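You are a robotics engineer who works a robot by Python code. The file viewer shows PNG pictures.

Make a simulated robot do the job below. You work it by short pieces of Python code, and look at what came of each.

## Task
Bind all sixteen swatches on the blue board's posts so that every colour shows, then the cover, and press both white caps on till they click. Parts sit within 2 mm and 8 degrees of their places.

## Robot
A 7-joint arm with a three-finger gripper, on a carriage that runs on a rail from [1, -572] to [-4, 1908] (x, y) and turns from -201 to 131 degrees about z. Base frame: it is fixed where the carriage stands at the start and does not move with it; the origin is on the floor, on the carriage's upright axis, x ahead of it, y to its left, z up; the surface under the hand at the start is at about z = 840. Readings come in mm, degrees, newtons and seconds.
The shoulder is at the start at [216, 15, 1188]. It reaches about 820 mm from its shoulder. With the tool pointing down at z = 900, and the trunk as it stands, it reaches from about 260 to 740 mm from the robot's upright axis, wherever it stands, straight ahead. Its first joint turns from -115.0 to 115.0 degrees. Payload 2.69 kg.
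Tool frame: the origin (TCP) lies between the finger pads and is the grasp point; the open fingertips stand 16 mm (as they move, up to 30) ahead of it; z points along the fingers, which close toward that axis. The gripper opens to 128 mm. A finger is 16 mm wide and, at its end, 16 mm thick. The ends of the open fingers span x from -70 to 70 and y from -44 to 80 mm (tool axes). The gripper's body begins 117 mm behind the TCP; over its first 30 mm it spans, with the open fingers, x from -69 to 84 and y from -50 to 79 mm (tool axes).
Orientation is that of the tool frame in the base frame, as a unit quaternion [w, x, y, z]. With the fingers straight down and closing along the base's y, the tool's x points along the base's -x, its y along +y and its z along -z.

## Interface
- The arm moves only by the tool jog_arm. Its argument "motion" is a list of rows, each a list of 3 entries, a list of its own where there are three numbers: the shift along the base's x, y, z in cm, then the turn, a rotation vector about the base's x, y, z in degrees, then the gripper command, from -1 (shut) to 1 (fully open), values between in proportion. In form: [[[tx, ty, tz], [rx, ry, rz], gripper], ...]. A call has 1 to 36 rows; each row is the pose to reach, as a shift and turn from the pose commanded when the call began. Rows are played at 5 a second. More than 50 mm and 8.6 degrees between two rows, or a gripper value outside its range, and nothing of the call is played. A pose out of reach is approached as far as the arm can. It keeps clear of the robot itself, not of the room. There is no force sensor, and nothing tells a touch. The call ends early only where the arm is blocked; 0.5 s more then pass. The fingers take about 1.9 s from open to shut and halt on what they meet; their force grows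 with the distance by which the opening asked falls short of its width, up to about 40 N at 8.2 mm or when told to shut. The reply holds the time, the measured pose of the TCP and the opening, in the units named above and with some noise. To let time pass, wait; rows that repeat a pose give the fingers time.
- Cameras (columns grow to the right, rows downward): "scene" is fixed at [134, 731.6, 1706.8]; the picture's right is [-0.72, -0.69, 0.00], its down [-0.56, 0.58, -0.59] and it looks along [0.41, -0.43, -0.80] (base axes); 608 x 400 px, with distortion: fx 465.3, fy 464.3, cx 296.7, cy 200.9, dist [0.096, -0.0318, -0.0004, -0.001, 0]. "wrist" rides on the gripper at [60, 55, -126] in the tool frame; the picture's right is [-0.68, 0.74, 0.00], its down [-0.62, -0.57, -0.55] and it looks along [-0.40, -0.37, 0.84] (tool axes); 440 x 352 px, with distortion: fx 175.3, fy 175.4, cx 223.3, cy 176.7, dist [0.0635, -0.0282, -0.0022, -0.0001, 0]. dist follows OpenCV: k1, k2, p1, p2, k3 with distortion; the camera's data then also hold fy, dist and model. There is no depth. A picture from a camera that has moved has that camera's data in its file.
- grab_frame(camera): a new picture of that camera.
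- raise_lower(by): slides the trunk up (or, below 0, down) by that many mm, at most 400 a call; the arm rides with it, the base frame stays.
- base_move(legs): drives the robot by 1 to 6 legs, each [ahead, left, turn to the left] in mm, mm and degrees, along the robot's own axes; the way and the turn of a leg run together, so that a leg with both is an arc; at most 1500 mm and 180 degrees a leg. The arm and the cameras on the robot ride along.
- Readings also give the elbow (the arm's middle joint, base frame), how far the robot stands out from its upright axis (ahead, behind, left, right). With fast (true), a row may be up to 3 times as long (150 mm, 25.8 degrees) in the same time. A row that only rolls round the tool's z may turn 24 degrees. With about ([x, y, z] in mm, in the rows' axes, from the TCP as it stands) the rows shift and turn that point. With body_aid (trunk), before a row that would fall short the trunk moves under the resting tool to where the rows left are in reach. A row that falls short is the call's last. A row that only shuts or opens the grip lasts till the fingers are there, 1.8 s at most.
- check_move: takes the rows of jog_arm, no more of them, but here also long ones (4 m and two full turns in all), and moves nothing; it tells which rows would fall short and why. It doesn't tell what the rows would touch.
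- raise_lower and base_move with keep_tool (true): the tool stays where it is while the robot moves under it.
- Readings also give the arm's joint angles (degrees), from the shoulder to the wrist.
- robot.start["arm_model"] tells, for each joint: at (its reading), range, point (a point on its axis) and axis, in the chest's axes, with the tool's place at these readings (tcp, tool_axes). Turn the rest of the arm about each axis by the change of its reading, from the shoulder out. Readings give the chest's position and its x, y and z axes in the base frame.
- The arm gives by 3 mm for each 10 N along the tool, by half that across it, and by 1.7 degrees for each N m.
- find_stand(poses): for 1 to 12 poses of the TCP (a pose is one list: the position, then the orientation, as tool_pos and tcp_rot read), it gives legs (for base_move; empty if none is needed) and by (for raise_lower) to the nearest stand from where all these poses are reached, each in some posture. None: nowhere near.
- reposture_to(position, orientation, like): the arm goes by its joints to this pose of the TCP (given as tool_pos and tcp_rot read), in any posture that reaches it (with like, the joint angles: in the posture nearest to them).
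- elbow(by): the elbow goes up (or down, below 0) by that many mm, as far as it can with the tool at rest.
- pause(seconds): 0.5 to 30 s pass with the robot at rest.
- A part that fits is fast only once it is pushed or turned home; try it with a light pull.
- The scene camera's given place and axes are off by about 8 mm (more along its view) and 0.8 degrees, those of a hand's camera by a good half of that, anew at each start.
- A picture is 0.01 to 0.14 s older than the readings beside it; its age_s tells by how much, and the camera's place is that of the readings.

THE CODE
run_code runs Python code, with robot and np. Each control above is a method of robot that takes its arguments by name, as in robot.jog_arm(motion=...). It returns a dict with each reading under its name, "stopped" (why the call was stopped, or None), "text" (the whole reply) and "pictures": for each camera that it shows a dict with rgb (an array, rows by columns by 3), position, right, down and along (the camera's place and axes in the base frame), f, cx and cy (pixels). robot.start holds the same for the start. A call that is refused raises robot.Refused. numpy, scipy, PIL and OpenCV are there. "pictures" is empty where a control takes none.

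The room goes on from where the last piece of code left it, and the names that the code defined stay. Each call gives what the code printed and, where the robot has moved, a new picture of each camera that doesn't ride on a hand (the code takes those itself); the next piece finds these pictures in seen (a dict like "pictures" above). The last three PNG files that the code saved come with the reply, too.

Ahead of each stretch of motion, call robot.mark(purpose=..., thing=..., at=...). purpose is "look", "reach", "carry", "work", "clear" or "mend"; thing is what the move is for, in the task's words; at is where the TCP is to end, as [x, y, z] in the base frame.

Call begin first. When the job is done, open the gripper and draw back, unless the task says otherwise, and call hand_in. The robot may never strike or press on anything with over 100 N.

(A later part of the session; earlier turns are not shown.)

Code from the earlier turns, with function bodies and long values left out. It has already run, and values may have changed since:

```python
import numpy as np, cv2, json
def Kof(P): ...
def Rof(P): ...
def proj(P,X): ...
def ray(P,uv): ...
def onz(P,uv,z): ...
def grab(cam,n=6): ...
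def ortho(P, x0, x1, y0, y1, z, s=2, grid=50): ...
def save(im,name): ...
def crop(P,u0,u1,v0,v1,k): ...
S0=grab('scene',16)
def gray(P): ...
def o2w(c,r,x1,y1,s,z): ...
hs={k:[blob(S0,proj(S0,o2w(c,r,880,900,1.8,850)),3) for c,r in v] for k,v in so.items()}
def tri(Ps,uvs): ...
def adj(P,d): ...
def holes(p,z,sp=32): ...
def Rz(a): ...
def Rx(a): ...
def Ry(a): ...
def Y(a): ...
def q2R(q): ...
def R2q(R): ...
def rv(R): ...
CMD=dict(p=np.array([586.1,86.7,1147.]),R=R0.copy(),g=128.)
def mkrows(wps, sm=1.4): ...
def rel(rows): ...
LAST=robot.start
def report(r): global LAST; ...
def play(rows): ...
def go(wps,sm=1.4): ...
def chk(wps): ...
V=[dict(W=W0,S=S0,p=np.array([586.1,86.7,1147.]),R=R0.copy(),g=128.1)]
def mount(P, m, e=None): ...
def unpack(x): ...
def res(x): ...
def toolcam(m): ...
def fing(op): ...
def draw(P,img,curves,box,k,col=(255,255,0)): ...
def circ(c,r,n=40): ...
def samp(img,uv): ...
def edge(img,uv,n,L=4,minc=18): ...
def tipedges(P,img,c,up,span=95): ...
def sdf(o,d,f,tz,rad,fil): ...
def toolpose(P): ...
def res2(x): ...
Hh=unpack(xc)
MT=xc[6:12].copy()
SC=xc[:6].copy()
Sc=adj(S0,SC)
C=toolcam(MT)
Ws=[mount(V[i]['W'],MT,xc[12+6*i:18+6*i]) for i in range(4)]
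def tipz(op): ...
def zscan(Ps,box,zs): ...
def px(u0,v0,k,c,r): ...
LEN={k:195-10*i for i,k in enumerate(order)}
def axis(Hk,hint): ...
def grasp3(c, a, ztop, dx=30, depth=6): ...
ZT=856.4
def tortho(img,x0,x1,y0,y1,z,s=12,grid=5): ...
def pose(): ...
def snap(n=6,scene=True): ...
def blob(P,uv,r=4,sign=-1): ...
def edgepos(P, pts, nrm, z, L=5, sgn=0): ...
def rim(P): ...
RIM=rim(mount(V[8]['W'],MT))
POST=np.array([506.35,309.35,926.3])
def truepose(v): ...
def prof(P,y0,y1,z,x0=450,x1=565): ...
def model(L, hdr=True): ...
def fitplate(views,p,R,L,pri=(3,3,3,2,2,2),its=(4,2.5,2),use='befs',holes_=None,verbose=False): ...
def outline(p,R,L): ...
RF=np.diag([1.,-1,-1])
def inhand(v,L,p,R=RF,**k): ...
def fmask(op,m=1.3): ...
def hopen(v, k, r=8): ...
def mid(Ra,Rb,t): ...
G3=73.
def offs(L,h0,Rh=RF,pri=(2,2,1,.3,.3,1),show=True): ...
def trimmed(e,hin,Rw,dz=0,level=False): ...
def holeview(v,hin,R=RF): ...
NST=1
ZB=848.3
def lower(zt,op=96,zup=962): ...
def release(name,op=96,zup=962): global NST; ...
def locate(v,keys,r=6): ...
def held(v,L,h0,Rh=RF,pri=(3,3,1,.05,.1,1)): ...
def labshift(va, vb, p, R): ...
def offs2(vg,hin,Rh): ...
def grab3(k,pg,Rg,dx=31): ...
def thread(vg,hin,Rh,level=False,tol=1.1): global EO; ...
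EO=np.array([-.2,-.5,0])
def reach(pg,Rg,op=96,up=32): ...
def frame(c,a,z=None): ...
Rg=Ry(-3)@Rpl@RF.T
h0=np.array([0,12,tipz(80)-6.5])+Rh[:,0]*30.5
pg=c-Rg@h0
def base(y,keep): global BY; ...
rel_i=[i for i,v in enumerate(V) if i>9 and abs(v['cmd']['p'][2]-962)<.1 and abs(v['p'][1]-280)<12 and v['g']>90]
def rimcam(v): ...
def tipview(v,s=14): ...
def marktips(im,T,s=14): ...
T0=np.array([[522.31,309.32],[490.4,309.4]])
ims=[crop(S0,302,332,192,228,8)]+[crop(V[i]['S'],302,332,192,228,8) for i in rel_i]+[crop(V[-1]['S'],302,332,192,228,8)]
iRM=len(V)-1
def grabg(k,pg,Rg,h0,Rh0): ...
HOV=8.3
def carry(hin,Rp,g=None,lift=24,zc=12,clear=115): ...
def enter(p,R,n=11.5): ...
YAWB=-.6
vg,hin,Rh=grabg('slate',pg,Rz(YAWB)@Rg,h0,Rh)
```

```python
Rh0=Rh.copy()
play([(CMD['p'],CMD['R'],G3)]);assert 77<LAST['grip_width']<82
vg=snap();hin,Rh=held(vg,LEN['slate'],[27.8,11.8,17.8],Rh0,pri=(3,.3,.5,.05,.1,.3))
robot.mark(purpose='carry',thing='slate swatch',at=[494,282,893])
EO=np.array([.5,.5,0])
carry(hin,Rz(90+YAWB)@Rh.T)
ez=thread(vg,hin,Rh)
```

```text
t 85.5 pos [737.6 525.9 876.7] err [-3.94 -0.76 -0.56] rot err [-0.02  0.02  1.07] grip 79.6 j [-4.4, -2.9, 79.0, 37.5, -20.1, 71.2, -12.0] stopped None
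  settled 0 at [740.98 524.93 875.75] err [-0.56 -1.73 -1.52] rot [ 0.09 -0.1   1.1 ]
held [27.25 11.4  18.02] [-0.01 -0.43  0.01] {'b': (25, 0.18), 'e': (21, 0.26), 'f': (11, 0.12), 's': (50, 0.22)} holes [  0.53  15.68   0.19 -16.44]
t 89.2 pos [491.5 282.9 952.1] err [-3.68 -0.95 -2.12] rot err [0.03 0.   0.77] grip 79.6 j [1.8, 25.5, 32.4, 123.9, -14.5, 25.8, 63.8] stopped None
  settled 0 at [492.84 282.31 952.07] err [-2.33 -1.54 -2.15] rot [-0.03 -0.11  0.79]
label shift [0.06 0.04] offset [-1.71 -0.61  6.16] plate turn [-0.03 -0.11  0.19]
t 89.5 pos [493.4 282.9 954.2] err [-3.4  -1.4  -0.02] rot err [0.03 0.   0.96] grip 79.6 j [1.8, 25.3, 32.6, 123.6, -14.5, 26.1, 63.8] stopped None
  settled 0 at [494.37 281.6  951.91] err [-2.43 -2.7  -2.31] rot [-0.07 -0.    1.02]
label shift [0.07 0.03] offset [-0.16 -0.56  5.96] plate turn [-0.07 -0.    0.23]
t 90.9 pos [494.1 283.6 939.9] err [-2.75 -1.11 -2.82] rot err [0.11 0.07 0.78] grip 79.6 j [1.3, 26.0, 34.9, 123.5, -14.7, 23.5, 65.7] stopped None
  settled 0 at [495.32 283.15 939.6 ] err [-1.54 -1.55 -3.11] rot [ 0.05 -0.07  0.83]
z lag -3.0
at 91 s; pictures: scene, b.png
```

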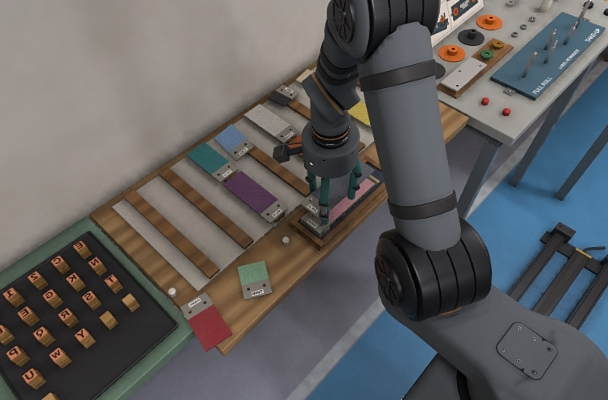

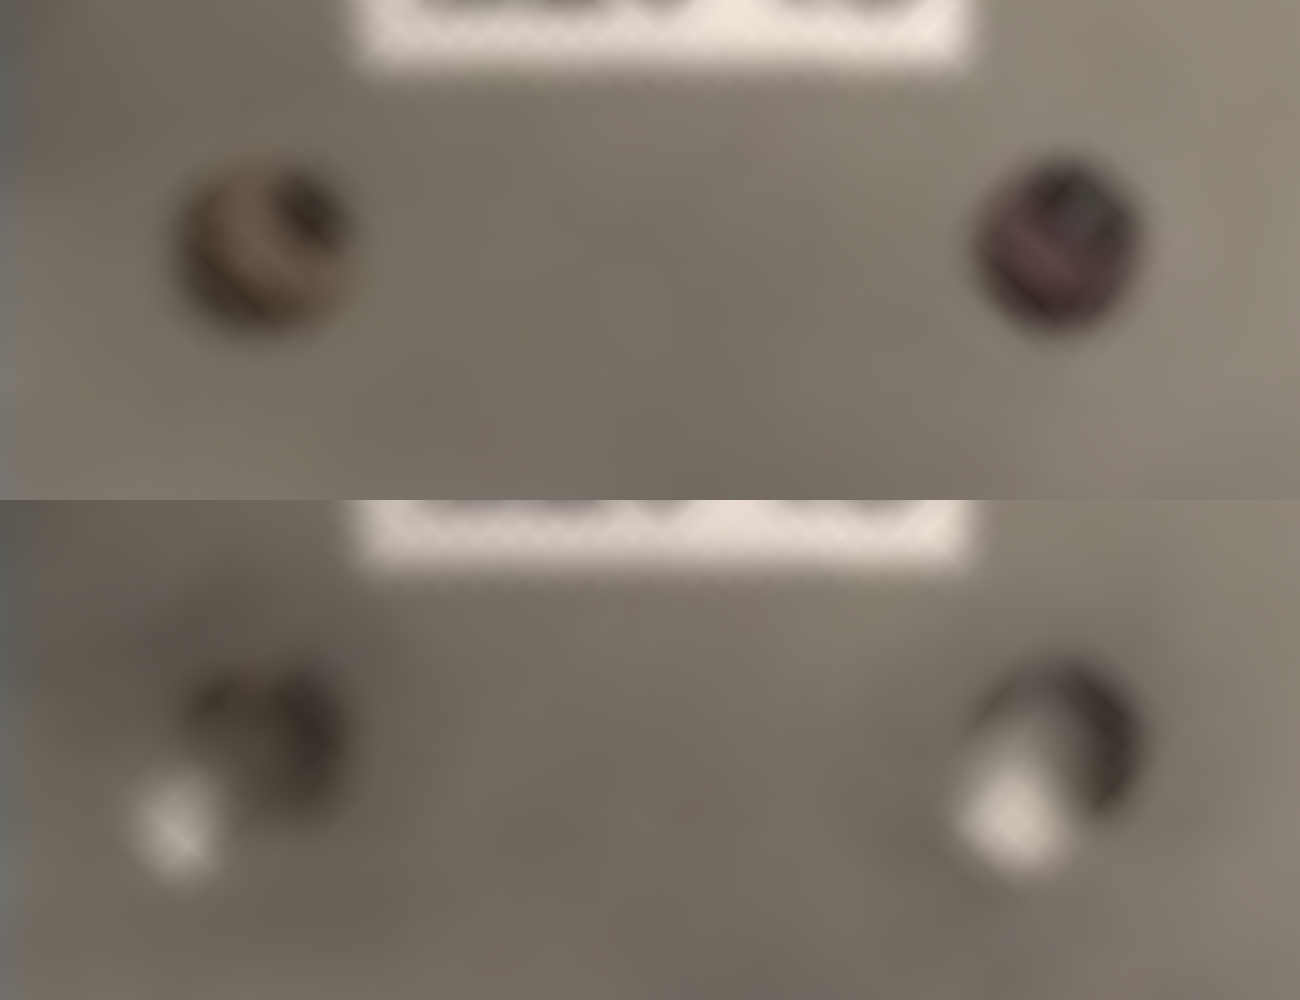

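```python
def stackfit(i,k,z0):
    v=V[i];p,R,info=fitplate([(rimcam(v),fmask(v['g']))],[506.3,309.2,z0],Rz(90),LEN[k],pri=(1.5,1.5,4,.1,.1,2),its=(3,2,2))
    print('top',k,p,rv(R@Rz(-90)),info);return p
for i,k,z in ((16,'navy',852),(24,'sand',856),(31,'moss',860),(38,'rose',864)): stackfit(i,k,z)
CMD['p']=CMD['p']+[-2,-1,-2];CMD['R']=Rz(.8)@CMD['R'];YAWB=0;EO=np.zeros(3)
def lowest(R,op):
    return min((circ(np.r_[f,tipz(op)],8)@R.T)[:,2].min() for f in fing(op))
def stacktop(n): return ZB+4*n
lower(stacktop(NST)+1.3-lowest(CMD['R'],80));release('slate swatch')
stackfit(len(V)-1,'slate',868)
k='yellow';pg,Rg=grasp3(Hh[k].mean(0),axis(Hh[k],[-1,0]),ZT,dx=31.5)
robot.mark(purpose='reach',thing='lemon swatch',at=pg.round().tolist())
base(150,False)
save(crop(V[-1]['W'],0,440,0,352,3),'w.png');iCV=len(V)-1
print(locate(V[-1],['yellow']),CMD['p'])
```

```text
top navy [505.42 308.93 851.88] [ 0.06  0.01 -1.  ] {'b': (25, 0.3), 'e': (25, 0.21), 'f': (9, 0.15), 's': (95, 0.57)}
top sand [506.16 309.57 856.95] [0.02 0.   0.37] {'b': (25, 0.19), 'e': (25, 0.1), 'f': (19, 0.05), 's': (82, 0.07)}
top moss [505.99 309.25 866.07] [-0.24 -0.02 -0.  ] {'b': (25, 0.11), 'e': (25, 0.16), 'f': (20, 0.09), 's': (78, 0.22)}
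top rose [507.84 309.17 865.07] [ 0.08 -0.03 -0.02] {'b': (25, 0.42), 'e': (25, 0.23), 'f': (22, 0.06), 's': (73, 0.07)}
t 92.2 pos [494.4 283.5 895.9] err [-0.45 -0.21 -0.01] rot err [ 0.11  0.07 -0.1 ] grip 79.6 j [-0.5, 28.6, 43.2, 122.5, -17.1, 15.1, 71.9] stopped None
  settled 0 at [494.66 283.49 895.51] err [-0.19 -0.22 -0.4 ] rot [ 0.07 -0.13 -0.05]
z lag -0.2
t 93.0 pos [494.4 283.5 895.9] err [-0.45 -0.21 -0.01] rot err [ 0.11  0.07 -0.1 ] grip 96.1 j [-0.5, 28.6, 43.2, 122.5, -17.1, 15.1, 71.9] stopped None
t 94.2 pos [494.5 282.2 963.8] err [-0.35 -1.51  1.8 ] rot err [ 0.11 -0.09 -0.1 ] grip 96.1 j [1.8, 25.3, 30.9, 123.1, -14.5, 28.4, 63.0] stopped None
  settled 0 at [495.55 281.78 962.39] err [ 0.7  -1.93  0.39] rot [ 0.04 -0.21 -0.02]
top slate [508.08 309.99 871.34] [ 1.2   0.01 -0.35] {'b': (25, 0.28), 'e': (25, 0.12), 'f': (25, 0.07), 's': (82, 0.22)}
base 148.4
t 96.6 pos [495.1 -12.3 962. ] err [   0.25 -296.01    0.  ] rot err [ 0.19 -0.01 -0.1 ] grip 96.1 j [1.8, 25.3, 31.0, 123.0, -14.5, 28.6, 63.0] stopped None
  settled 0 at [496.54 -13.75 962.18] err [   1.69 -297.46    0.18] rot [ 0.03 -0.02 -0.11]
shift [   0.8  -295.02   -1.  ] [494.85 -11.31 962.  ]
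map error [ 0.41 -1.02  0.58 -1.08]
[496.05 -12.7  962.18] [494.85 -11.31 962.  ]
at 97 s; pictures: scene, r.png, w.png
```

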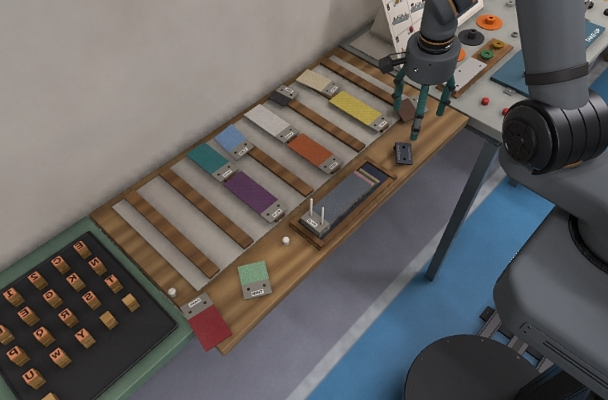

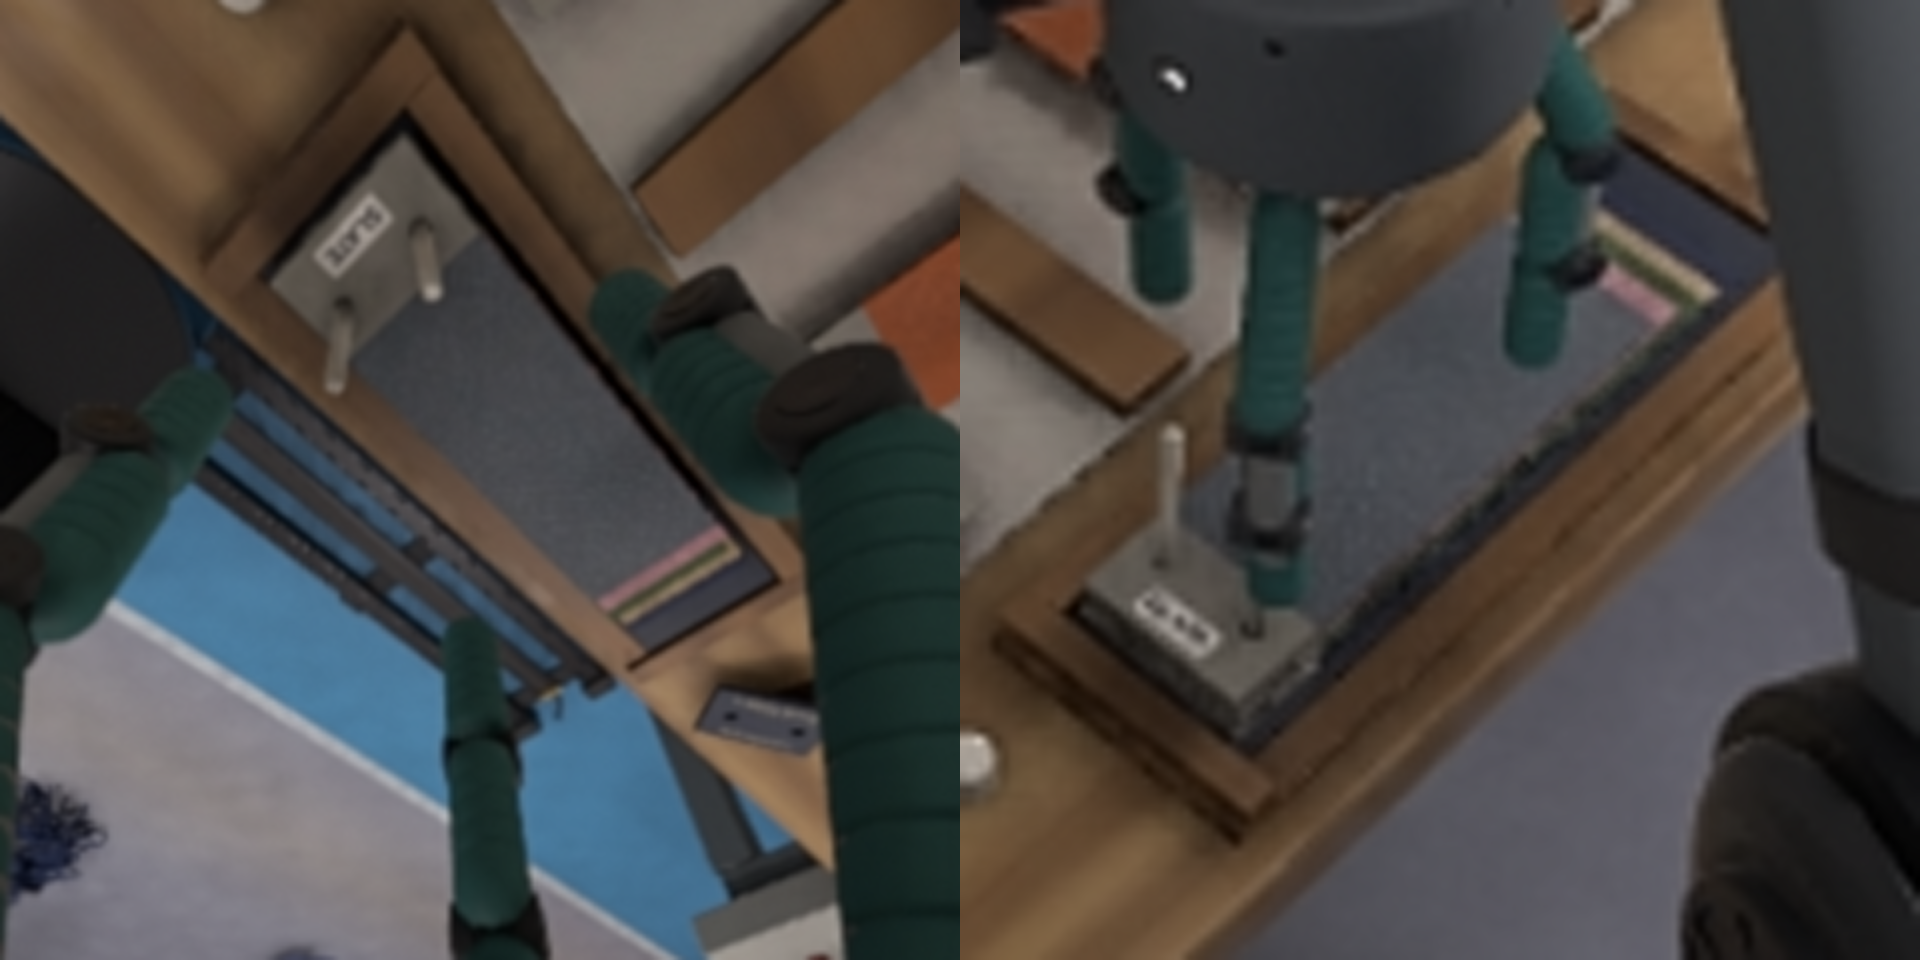

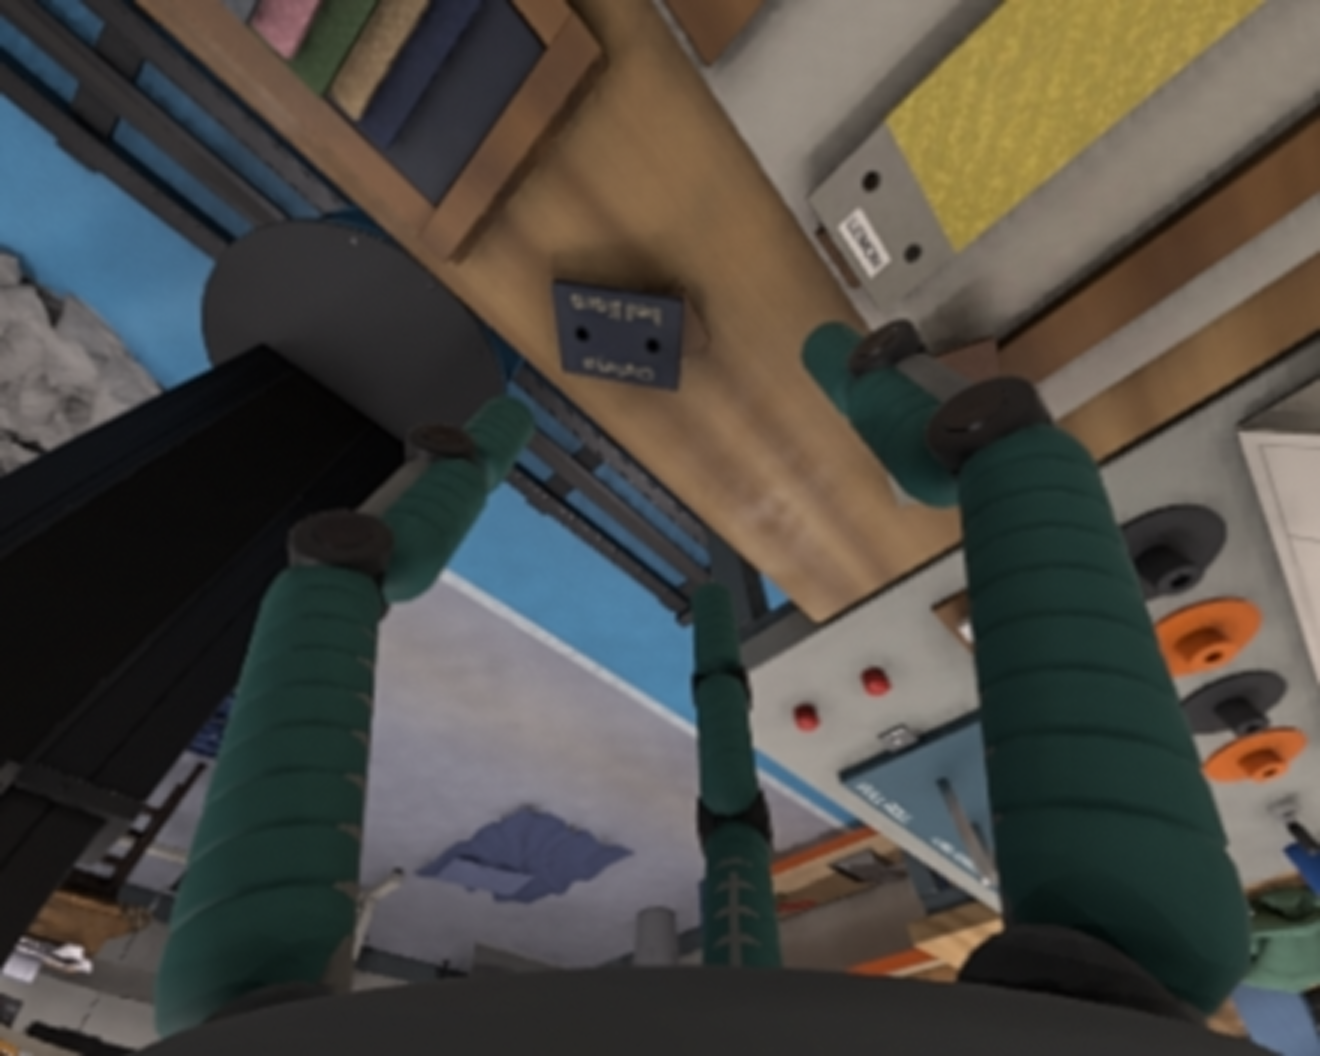

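```python
def stackfit2(iw,isc,k,z0):
    v=V[iw];p,R,info=fitplate([(rimcam(v),fmask(v['g'])),(adj(V[isc]['S'],SC),None)],[506.3,309.2,z0],Rz(90),LEN[k],pri=(1.5,1.5,4,1,1,2),its=(2.5,2,2),use='bfs')
    print('top',k,p,rv(R@Rz(-90)),info);return p,R
p,R=stackfit2(len(V)-2,len(V)-1,'slate',868.5)
save(draw(Sc,V[-1]['S']['rgb'],outline(p,R,155),(285,405,150,260),9),'a.png')
CMD['p']=np.array([495.6,-12.5,962.])
vg,hin,Rh=grabg('yellow',pg,Rg,np.array([31.5,12,21]),RF)
robot.mark(purpose='carry',thing='lemon swatch',at=[494,279,897])
carry(hin,Rz(90)@Rh.T)
ez=thread(vg,hin,Rh)
```

```text
top slate [507.41 309.06 867.33] [ 0.17  0.53 -0.3 ] {'b': (50, 0.23), 'f': (50, 0.09), 's': (177, 0.29)}
t 99.9 pos [629.9 -38.9 877.7] err [-0.15 -1.18 -0.09] rot err [-0.23  0.11  0.07] grip 96.1 j [18.3, 0.3, 61.1, 79.8, -12.3, 45.6, -29.7] stopped None
  settled 0 at [630.89 -39.59 877.68] err [ 0.84 -1.87 -0.11] rot [-0.12  0.13  0.02]
held [31.29 13.43 21.13] [-0.01  0.15  0.07] {'b': (25, 0.13), 'e': (23, 0.13), 'f': (17, 0.06), 's': (75, 0.16)} holes [  0.29  16.12   0.09 -16.03]
t 101.1 pos [629.9 -39.  878. ] err [-0.15 -1.28  0.21] rot err [-0.23  0.11  0.07] grip 79.3 j [18.3, 0.3, 61.0, 79.8, -12.2, 45.6, -29.7] stopped None
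  settled 0 at [630.92 -39.8  877.9 ] err [ 0.87 -2.08  0.11] rot [-0.12  0.11  0.01]
held [31.07 11.69 21.37] [-0.01  0.15  0.09] {'b': (25, 0.15), 'e': (23, 0.15), 'f': (13, 0.1), 's': (46, 0.14)} holes [  0.23  15.92   0.06 -16.09]
t 104.8 pos [495.4 278.4 956.8] err [0.78 0.16 0.91] rot err [ 0.01 -0.17 -0.07] grip 79.3 j [-24.9, 13.3, 30.5, 126.2, -6.3, 26.8, 95.0] stopped None
  settled 0 at [496.72 276.46 956.14] err [ 2.11 -1.78  0.25] rot [-0.07 -0.2   0.02]
label shift [ 0.03 -0.02] offset [ 1.74 -1.09  8.55] plate turn [-0.07 -0.2   0.02]
t 105.2 pos [494.  279.5 957.4] err [1.13 0.36 1.51] rot err [-0.07 -0.09 -0.05] grip 79.3 j [-25.1, 13.4, 30.4, 126.7, -6.5, 26.4, 95.5] stopped None
  settled 0 at [492.99 278.35 956.99] err [ 0.12 -0.79  1.1 ] rot [-0.11 -0.08 -0.04]
label shift [ 0.04 -0.02] offset [-0.48 -0.53  9.36] plate turn [-0.11 -0.08 -0.06]
t 106.6 pos [493.6 279.  944.7] err [ 0.22 -0.45  0.31] rot err [-0.07 -0.09 -0.11] grip 79.3 j [-25.4, 13.7, 32.6, 126.8, -5.7, 23.7, 96.1] stopped None
  settled 0 at [493.13 277.86 944.92] err [-0.25 -1.6   0.53] rot [-0.08 -0.12 -0.05]
z lag 0.4
at 107 s; pictures: scene, a.png, b.png
```

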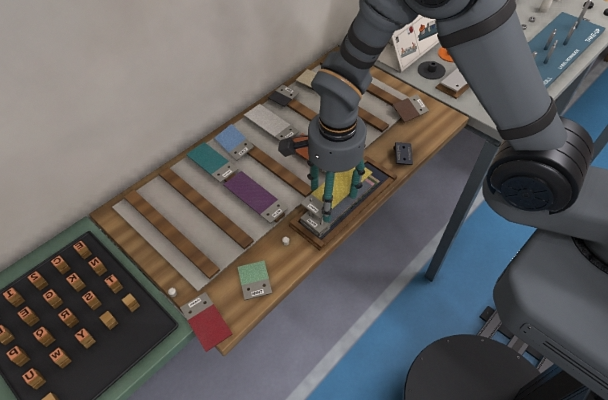

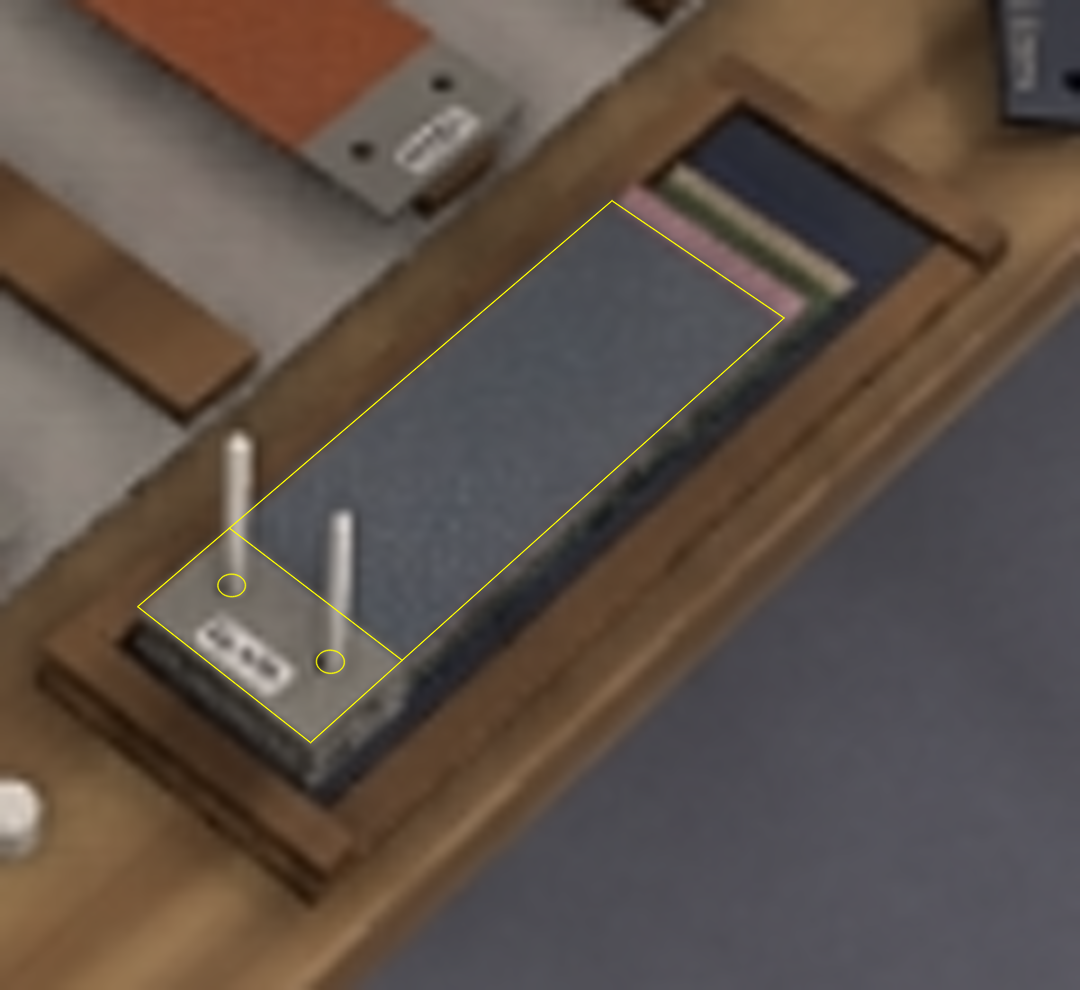

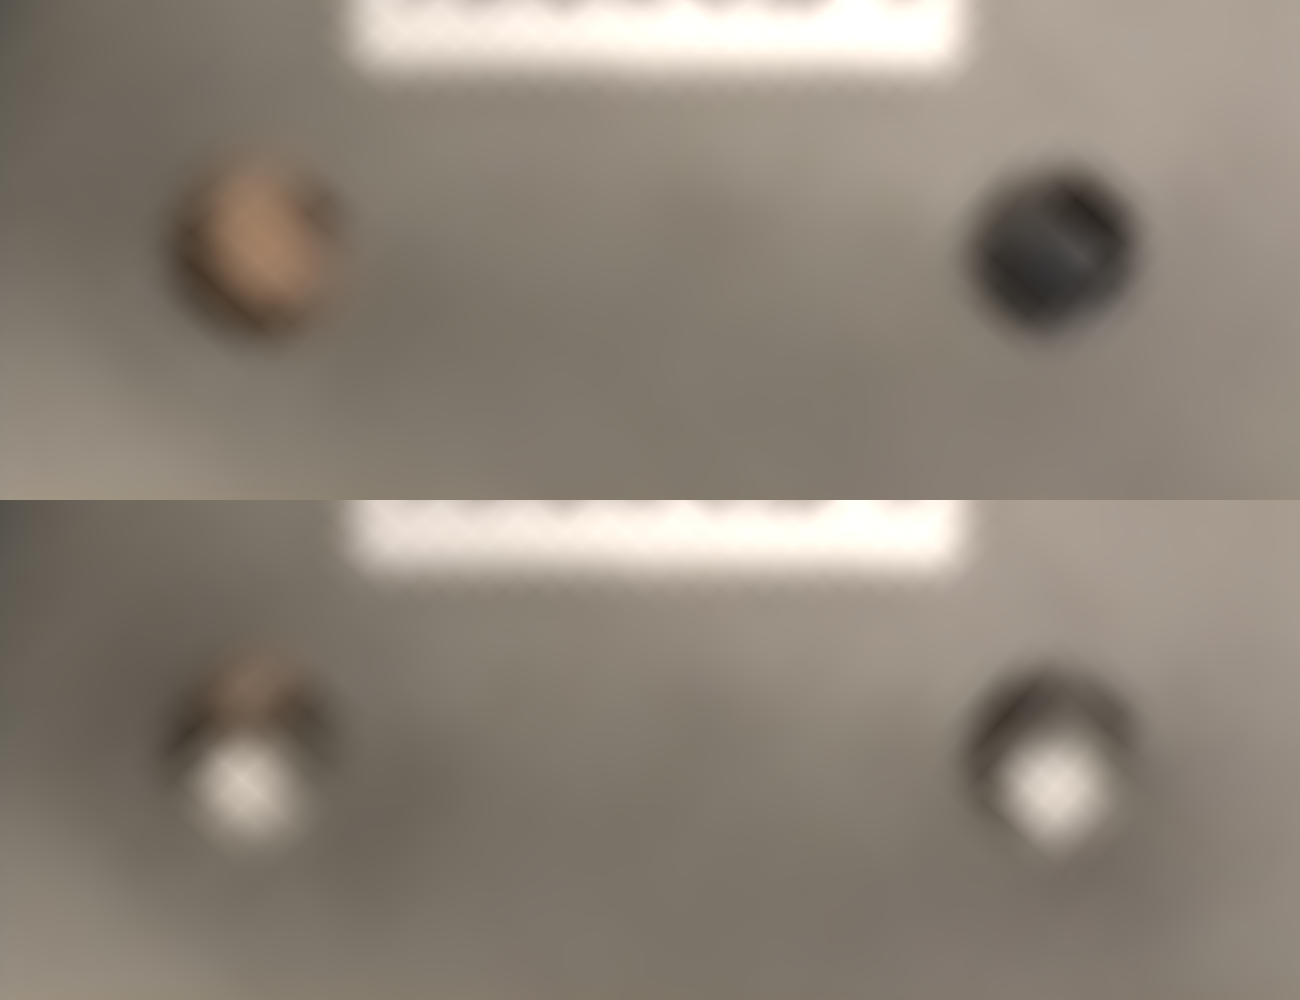

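```python
assert ez<3
AIM=np.array([0,-.5,0]);ZB=848.
lower(stacktop(NST)+1.3-lowest(CMD['R'],80));release('lemon swatch')
k='plum';pg,Rg=grasp3(Hh[k].mean(0),axis(Hh[k],[-1,0]),ZT,dx=31.5)
robot.mark(purpose='reach',thing='plum swatch',at=pg.round().tolist())
vg,hin,Rh=grabg(k,pg,Rg,np.array([31.5,12,21]),RF);iPL=len(V)-1
robot.mark(purpose='carry',thing='plum swatch',at=[494,279,901])
carry(hin,Rz(90)@Rh.T)
ez=thread(vg,hin,Rh,tol=1.3)
```

```text
t 107.9 pos [491.9 278.8 898.4] err [-1.48 -0.65  1.58] rot err [-0.07 -0.25 -0.27] grip 79.3 j [-26.2, 14.9, 41.6, 126.7, -3.0, 13.3, 98.4] stopped None
  settled 0 at [492.76 279.05 897.63] err [-0.62 -0.4   0.81] rot [-0.02 -0.25 -0.11]
z lag 1.2
t 108.6 pos [491.8 279.  898.3] err [-1.58 -0.45  1.48] rot err [-0.07 -0.25 -0.27] grip 95.8 j [-26.2, 14.8, 41.6, 126.7, -2.9, 13.3, 98.3] stopped None
t 109.9 pos [492.6 279.8 963.7] err [-0.78  0.35  1.7 ] rot err [-0.07 -0.25 -0.27] grip 95.8 j [-25.5, 13.6, 29.1, 126.6, -6.9, 27.9, 95.3] stopped None
  settled 0 at [493.81 279.29 963.6 ] err [ 0.43 -0.16  1.6 ] rot [-0.13 -0.4  -0.09]
t 113.4 pos [629.2 338.4 877.9] err [ 0.12 -0.04  0.11] rot err [-0.    0.46 -0.28] grip 95.8 j [-13.8, -5.7, 61.7, 78.1, -12.2, 47.3, 7.7] stopped None
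  settled 0 at [630.47 337.83 878.39] err [ 1.39 -0.61  0.6 ] rot [ 0.02  0.37 -0.15]
held [32.04 11.88 21.25] [-0.02  0.21  0.48] {'b': (25, 0.13), 'e': (20, 0.17), 'f': (19, 0.05), 's': (68, 0.23)} holes [  0.62  15.64   0.14 -16.46]
t 114.6 pos [629.3 338.4 878.4] err [ 0.22 -0.04  0.61] rot err [ 0.23  0.11 -0.16] grip 79.4 j [-13.7, -5.7, 61.4, 78.7, -11.8, 46.6, 7.7] stopped None
  settled 0 at [631.64 337.97 879.11] err [ 2.56 -0.47  1.32] rot [ 0.2   0.09 -0.11]
held [32.13 11.54 21.29] [-0.01 -0.1   0.22] {'b': (25, 0.16), 'e': (19, 0.21), 'f': (15, 0.07), 's': (43, 0.13)} holes [  0.36  15.73   0.26 -16.48]
t 118.1 pos [493.6 279.  956.4] err [0.13 1.07 0.45] rot err [-0.07 -0.17 -0.1 ] grip 79.2 j [-25.1, 13.2, 30.5, 126.6, -7.0, 26.4, 96.4] stopped None
  settled 0 at [492.97 278.65 955.43] err [-0.5   0.72 -0.51] rot [-0.02 -0.1  -0.09]
label shift [ 0.05 -0.02] offset [-0.09  0.34  7.8 ] plate turn [-0.02 -0.1  -0.09]
t 119.4 pos [493.  277.1 945.1] err [-0.61  0.03  0.65] rot err [-0.07 -0.17 -0.2 ] grip 79.2 j [-25.1, 13.5, 32.5, 127.0, -6.2, 23.6, 96.7] stopped None
  settled 0 at [493.4  276.45 945.23] err [-0.21 -0.61  0.78] rot [-0.04 -0.23 -0.25]
z lag 0.7
at 119 s; pictures: scene, r.png, b.png
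```

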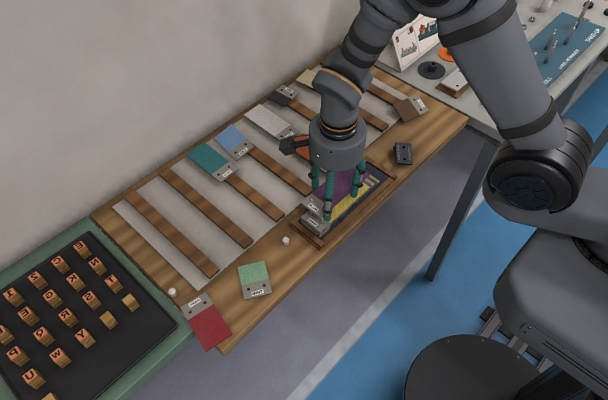

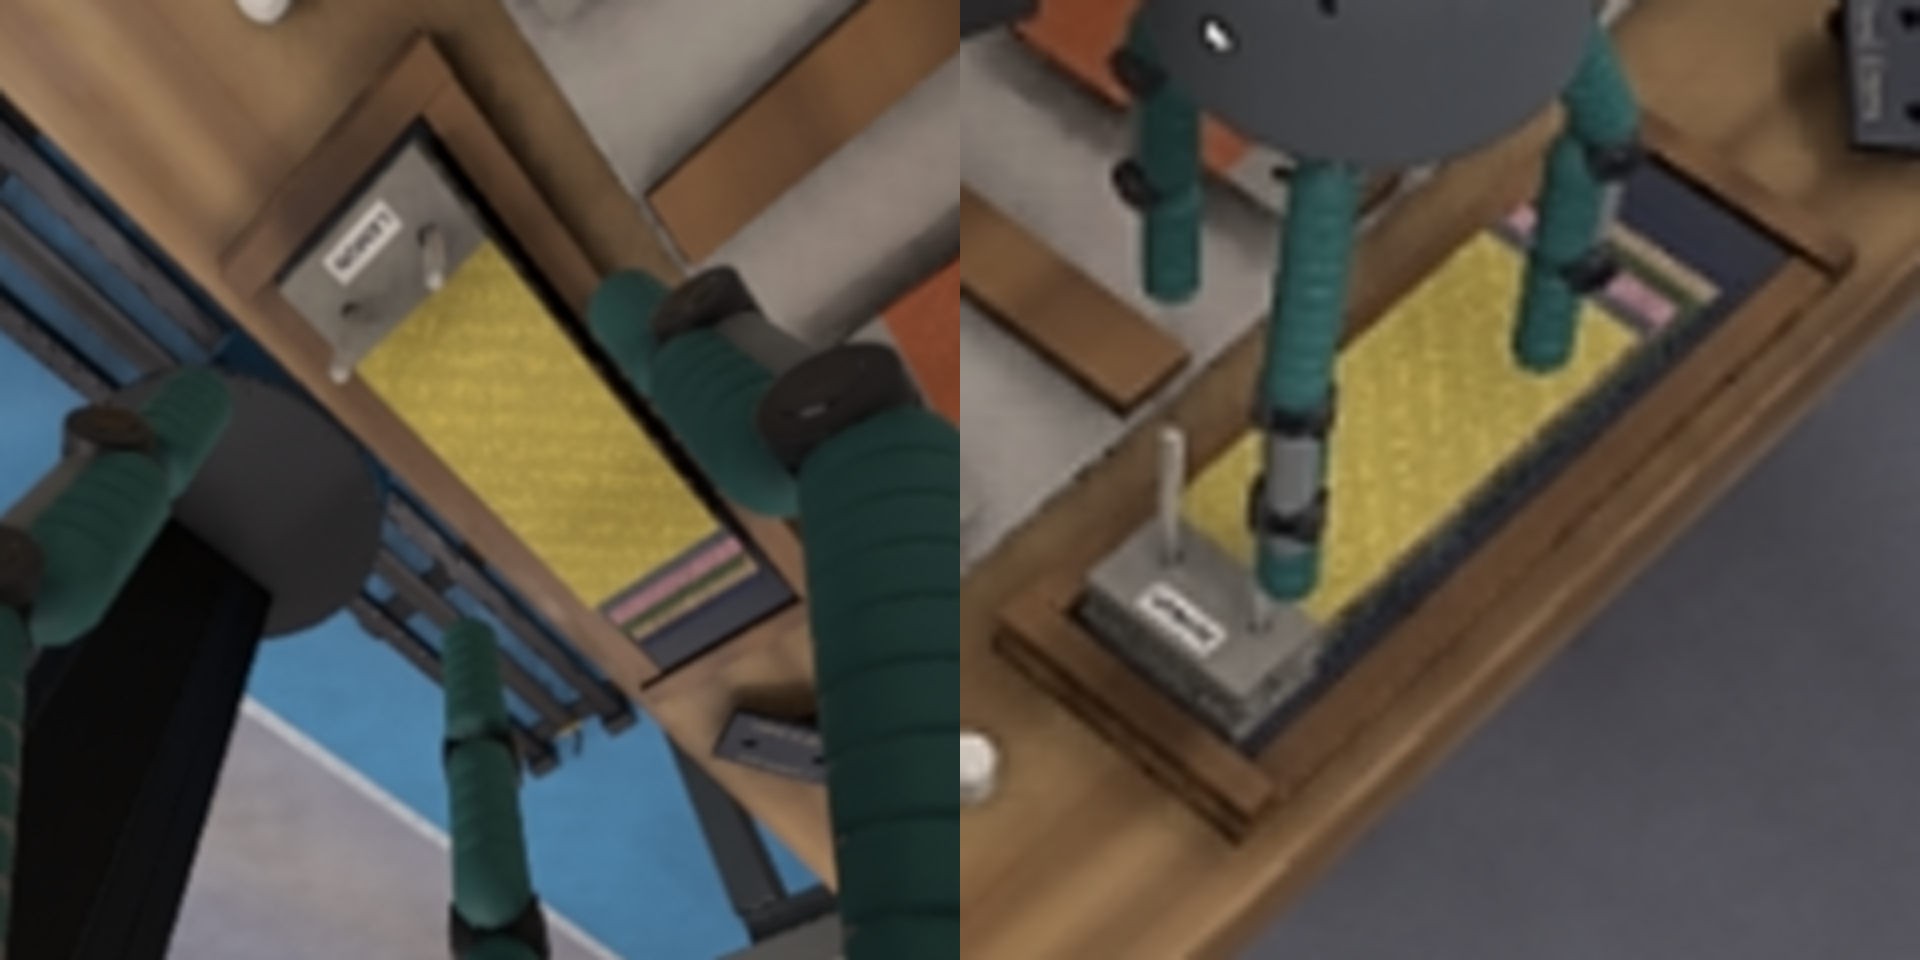

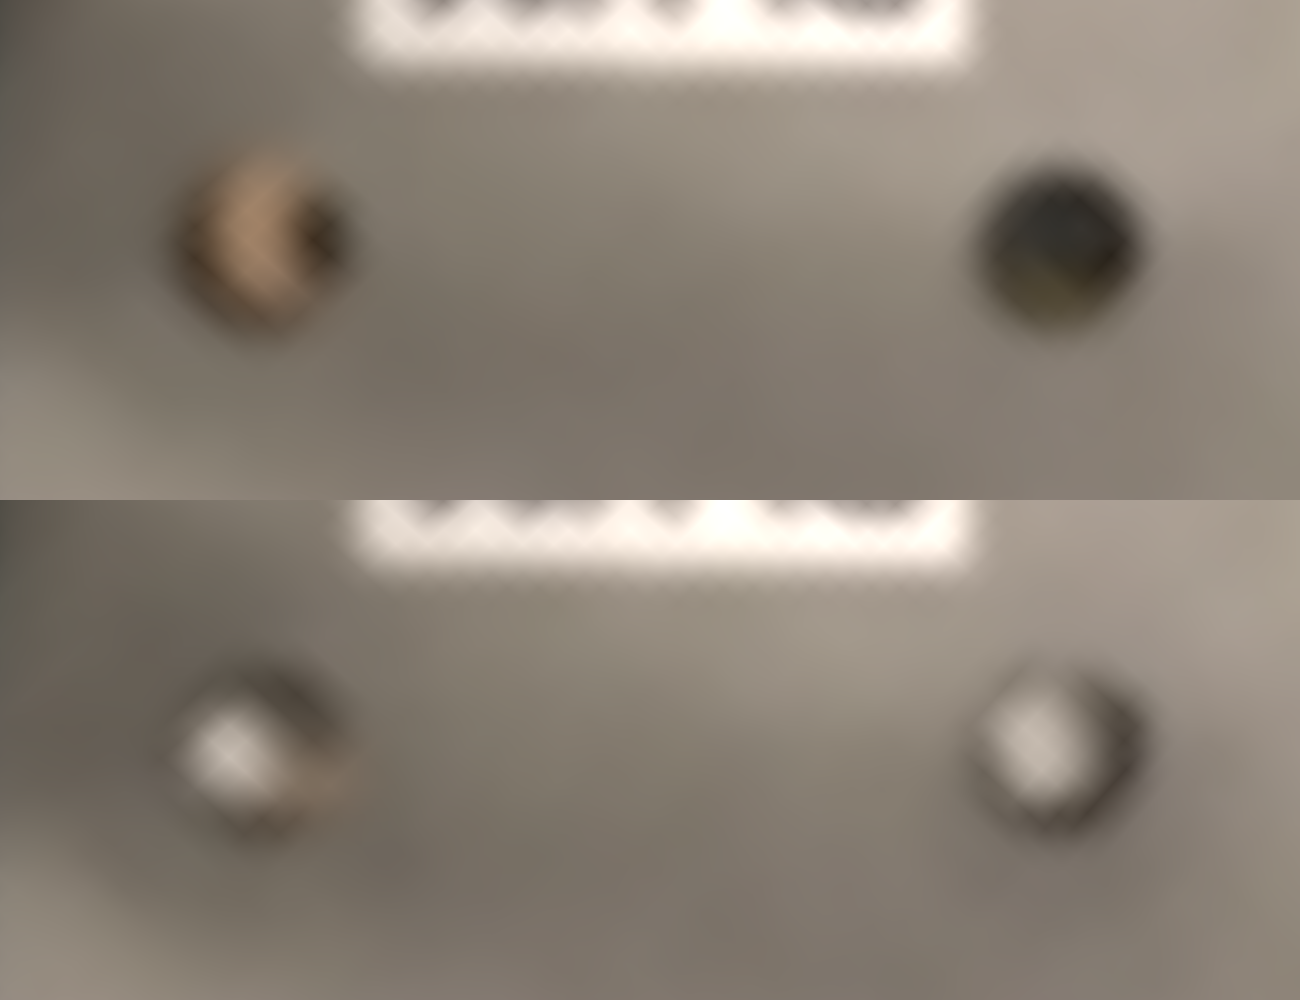

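```python
P=mount(V[iRM]['W'],MT)
hm=[blob(P,px(0,0,3,707,381),5),blob(P,px(0,0,3,716,443),5)];hr=[blob(P,px(0,0,3,608,58),6),blob(P,px(0,0,3,657,157),6)]
print('mint',[tri([Sc,P],[hs['mint'][i],hm[i]]) for i in (0,1)]);print('red',[tri([Sc,P],[hs['red'][i],hr[i]]) for i in (0,1)])
print('mat',tri([Sc,P],[px(100,140,7,686,1058),px(0,0,3,729,103)]),'table corner',tri([Sc,P],[px(100,140,7,858,1480),px(0,0,3,440,259)]))
zs=np.arange(830,858,.5)
def cam(i,keys):
    v=V[i];P=mount(v['W'],MT);return adj(P,np.r_[locate(v,keys)-v['p'],0,0,0])
Pa=cam(iCV,['yellow']);Pb=Ws[0]
print('mat edge',zscan([Pa,Sc,Ws[0]],(560,580,15,40),zs),zscan([Pa,Ws[1]],(560,580,15,40),zs))
print('table grain',zscan([Pa,Ws[1]],(470,540,-100,-40),zs),zscan([Pa,Sc],(470,540,-100,-40),zs))
save(crop(V[iPL]['W'],0,440,0,352,3),'w.png')
c,Rpl=frame(Hh['chalk'].mean(0),axis(Hh['chalk'],[-1,0]),ZT)
for th in (6,6.5,7):
    Rg=Ry(-th)@Rpl@RF.T;Rh=Rg.T@Rpl;h0=np.array([-41.6,12,tipz(80)-4.5])+Rh[:,0]*(41.6+27);pg=c-Rg@h0
    print(th,pg,pg[2]+lowest(Rg,80));chk([(CMD['p']+[0,0,30],CMD['R']),(pg+[0,0,30],Rg),(pg,Rg)])
```

```text
mint [(array([503.19, 512.15, 840.85]), np.float64(0.35620311255612075)), (array([486.42, 484.68, 841.02]), np.float64(0.45078200390510076))]
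red [(array([550.08, 621.06, 838.99]), np.float64(0.1851567381877143)), (array([544.05, 589.4 , 840.07]), np.float64(0.32843349967878693))]
mat (array([574.02, 583.3 , 838.81]), np.float64(0.10153449326692475)) table corner (array([449.76, 626.9 , 831.89]), np.float64(0.1933195458723486))
map error [ 0.41 -1.02  0.58 -1.08]
mat edge (np.float64(843.5), np.float64(0.63)) (np.float64(844.5), np.float64(0.66))
table grain (np.float64(839.0), np.float64(0.96)) (np.float64(838.0), np.float64(0.89))
6 [767.88 150.68 874.82] 842.3972255496074
every row is in reach
6.5 [767.72 150.68 874.44] 841.6108257274334
every row is in reach
7 [767.56 150.68 874.05] 840.825552158139
every row is in reach
at 119 s; pictures: scene, w.png
```

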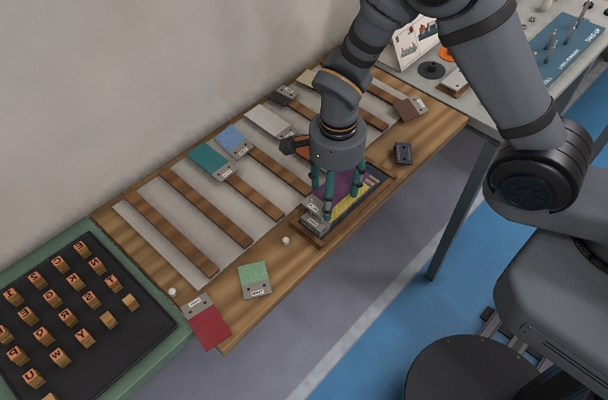

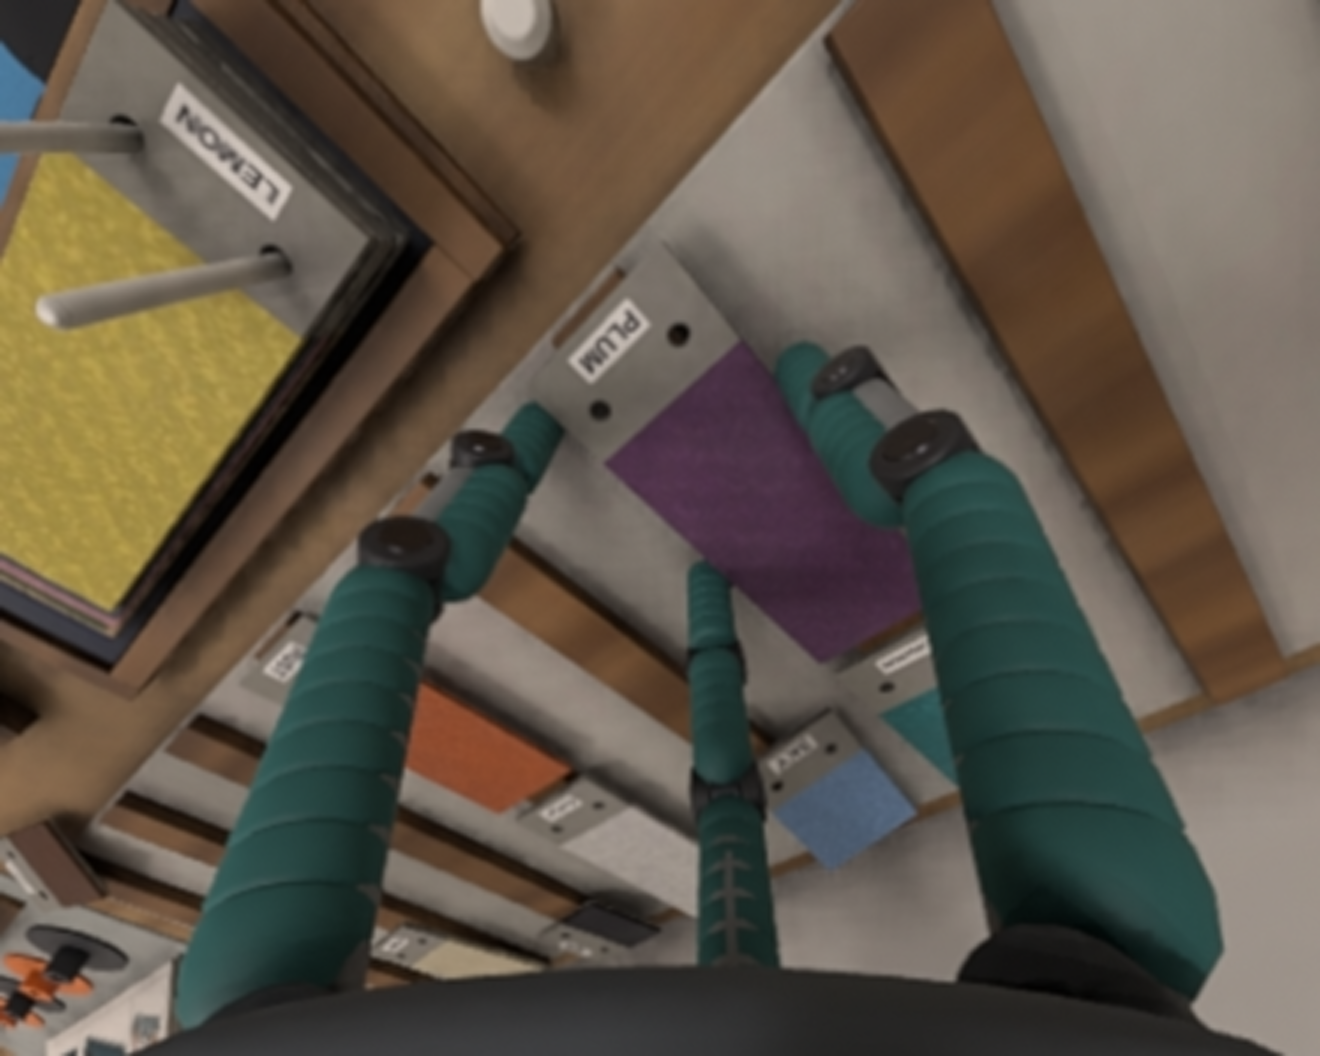

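```python
iS=[i for i,v in enumerate(V) if v['p'][0]>735 and v['p'][1]>500][0]
P=mount(V[iS]['W'],MT);print(P['position'])
a=ortho(P,560,680,400,600,852.4,7,10)
iN=4;P2=mount(V[iN]['W'],MT);print(P2['position'])
save(np.clip(a*1.4,0,255),'a.png')
```

```text
[ 675.47  576.53 1003.73]
[ 779.54   34.71 1007.54]
at 119 s; pictures: a.png
```

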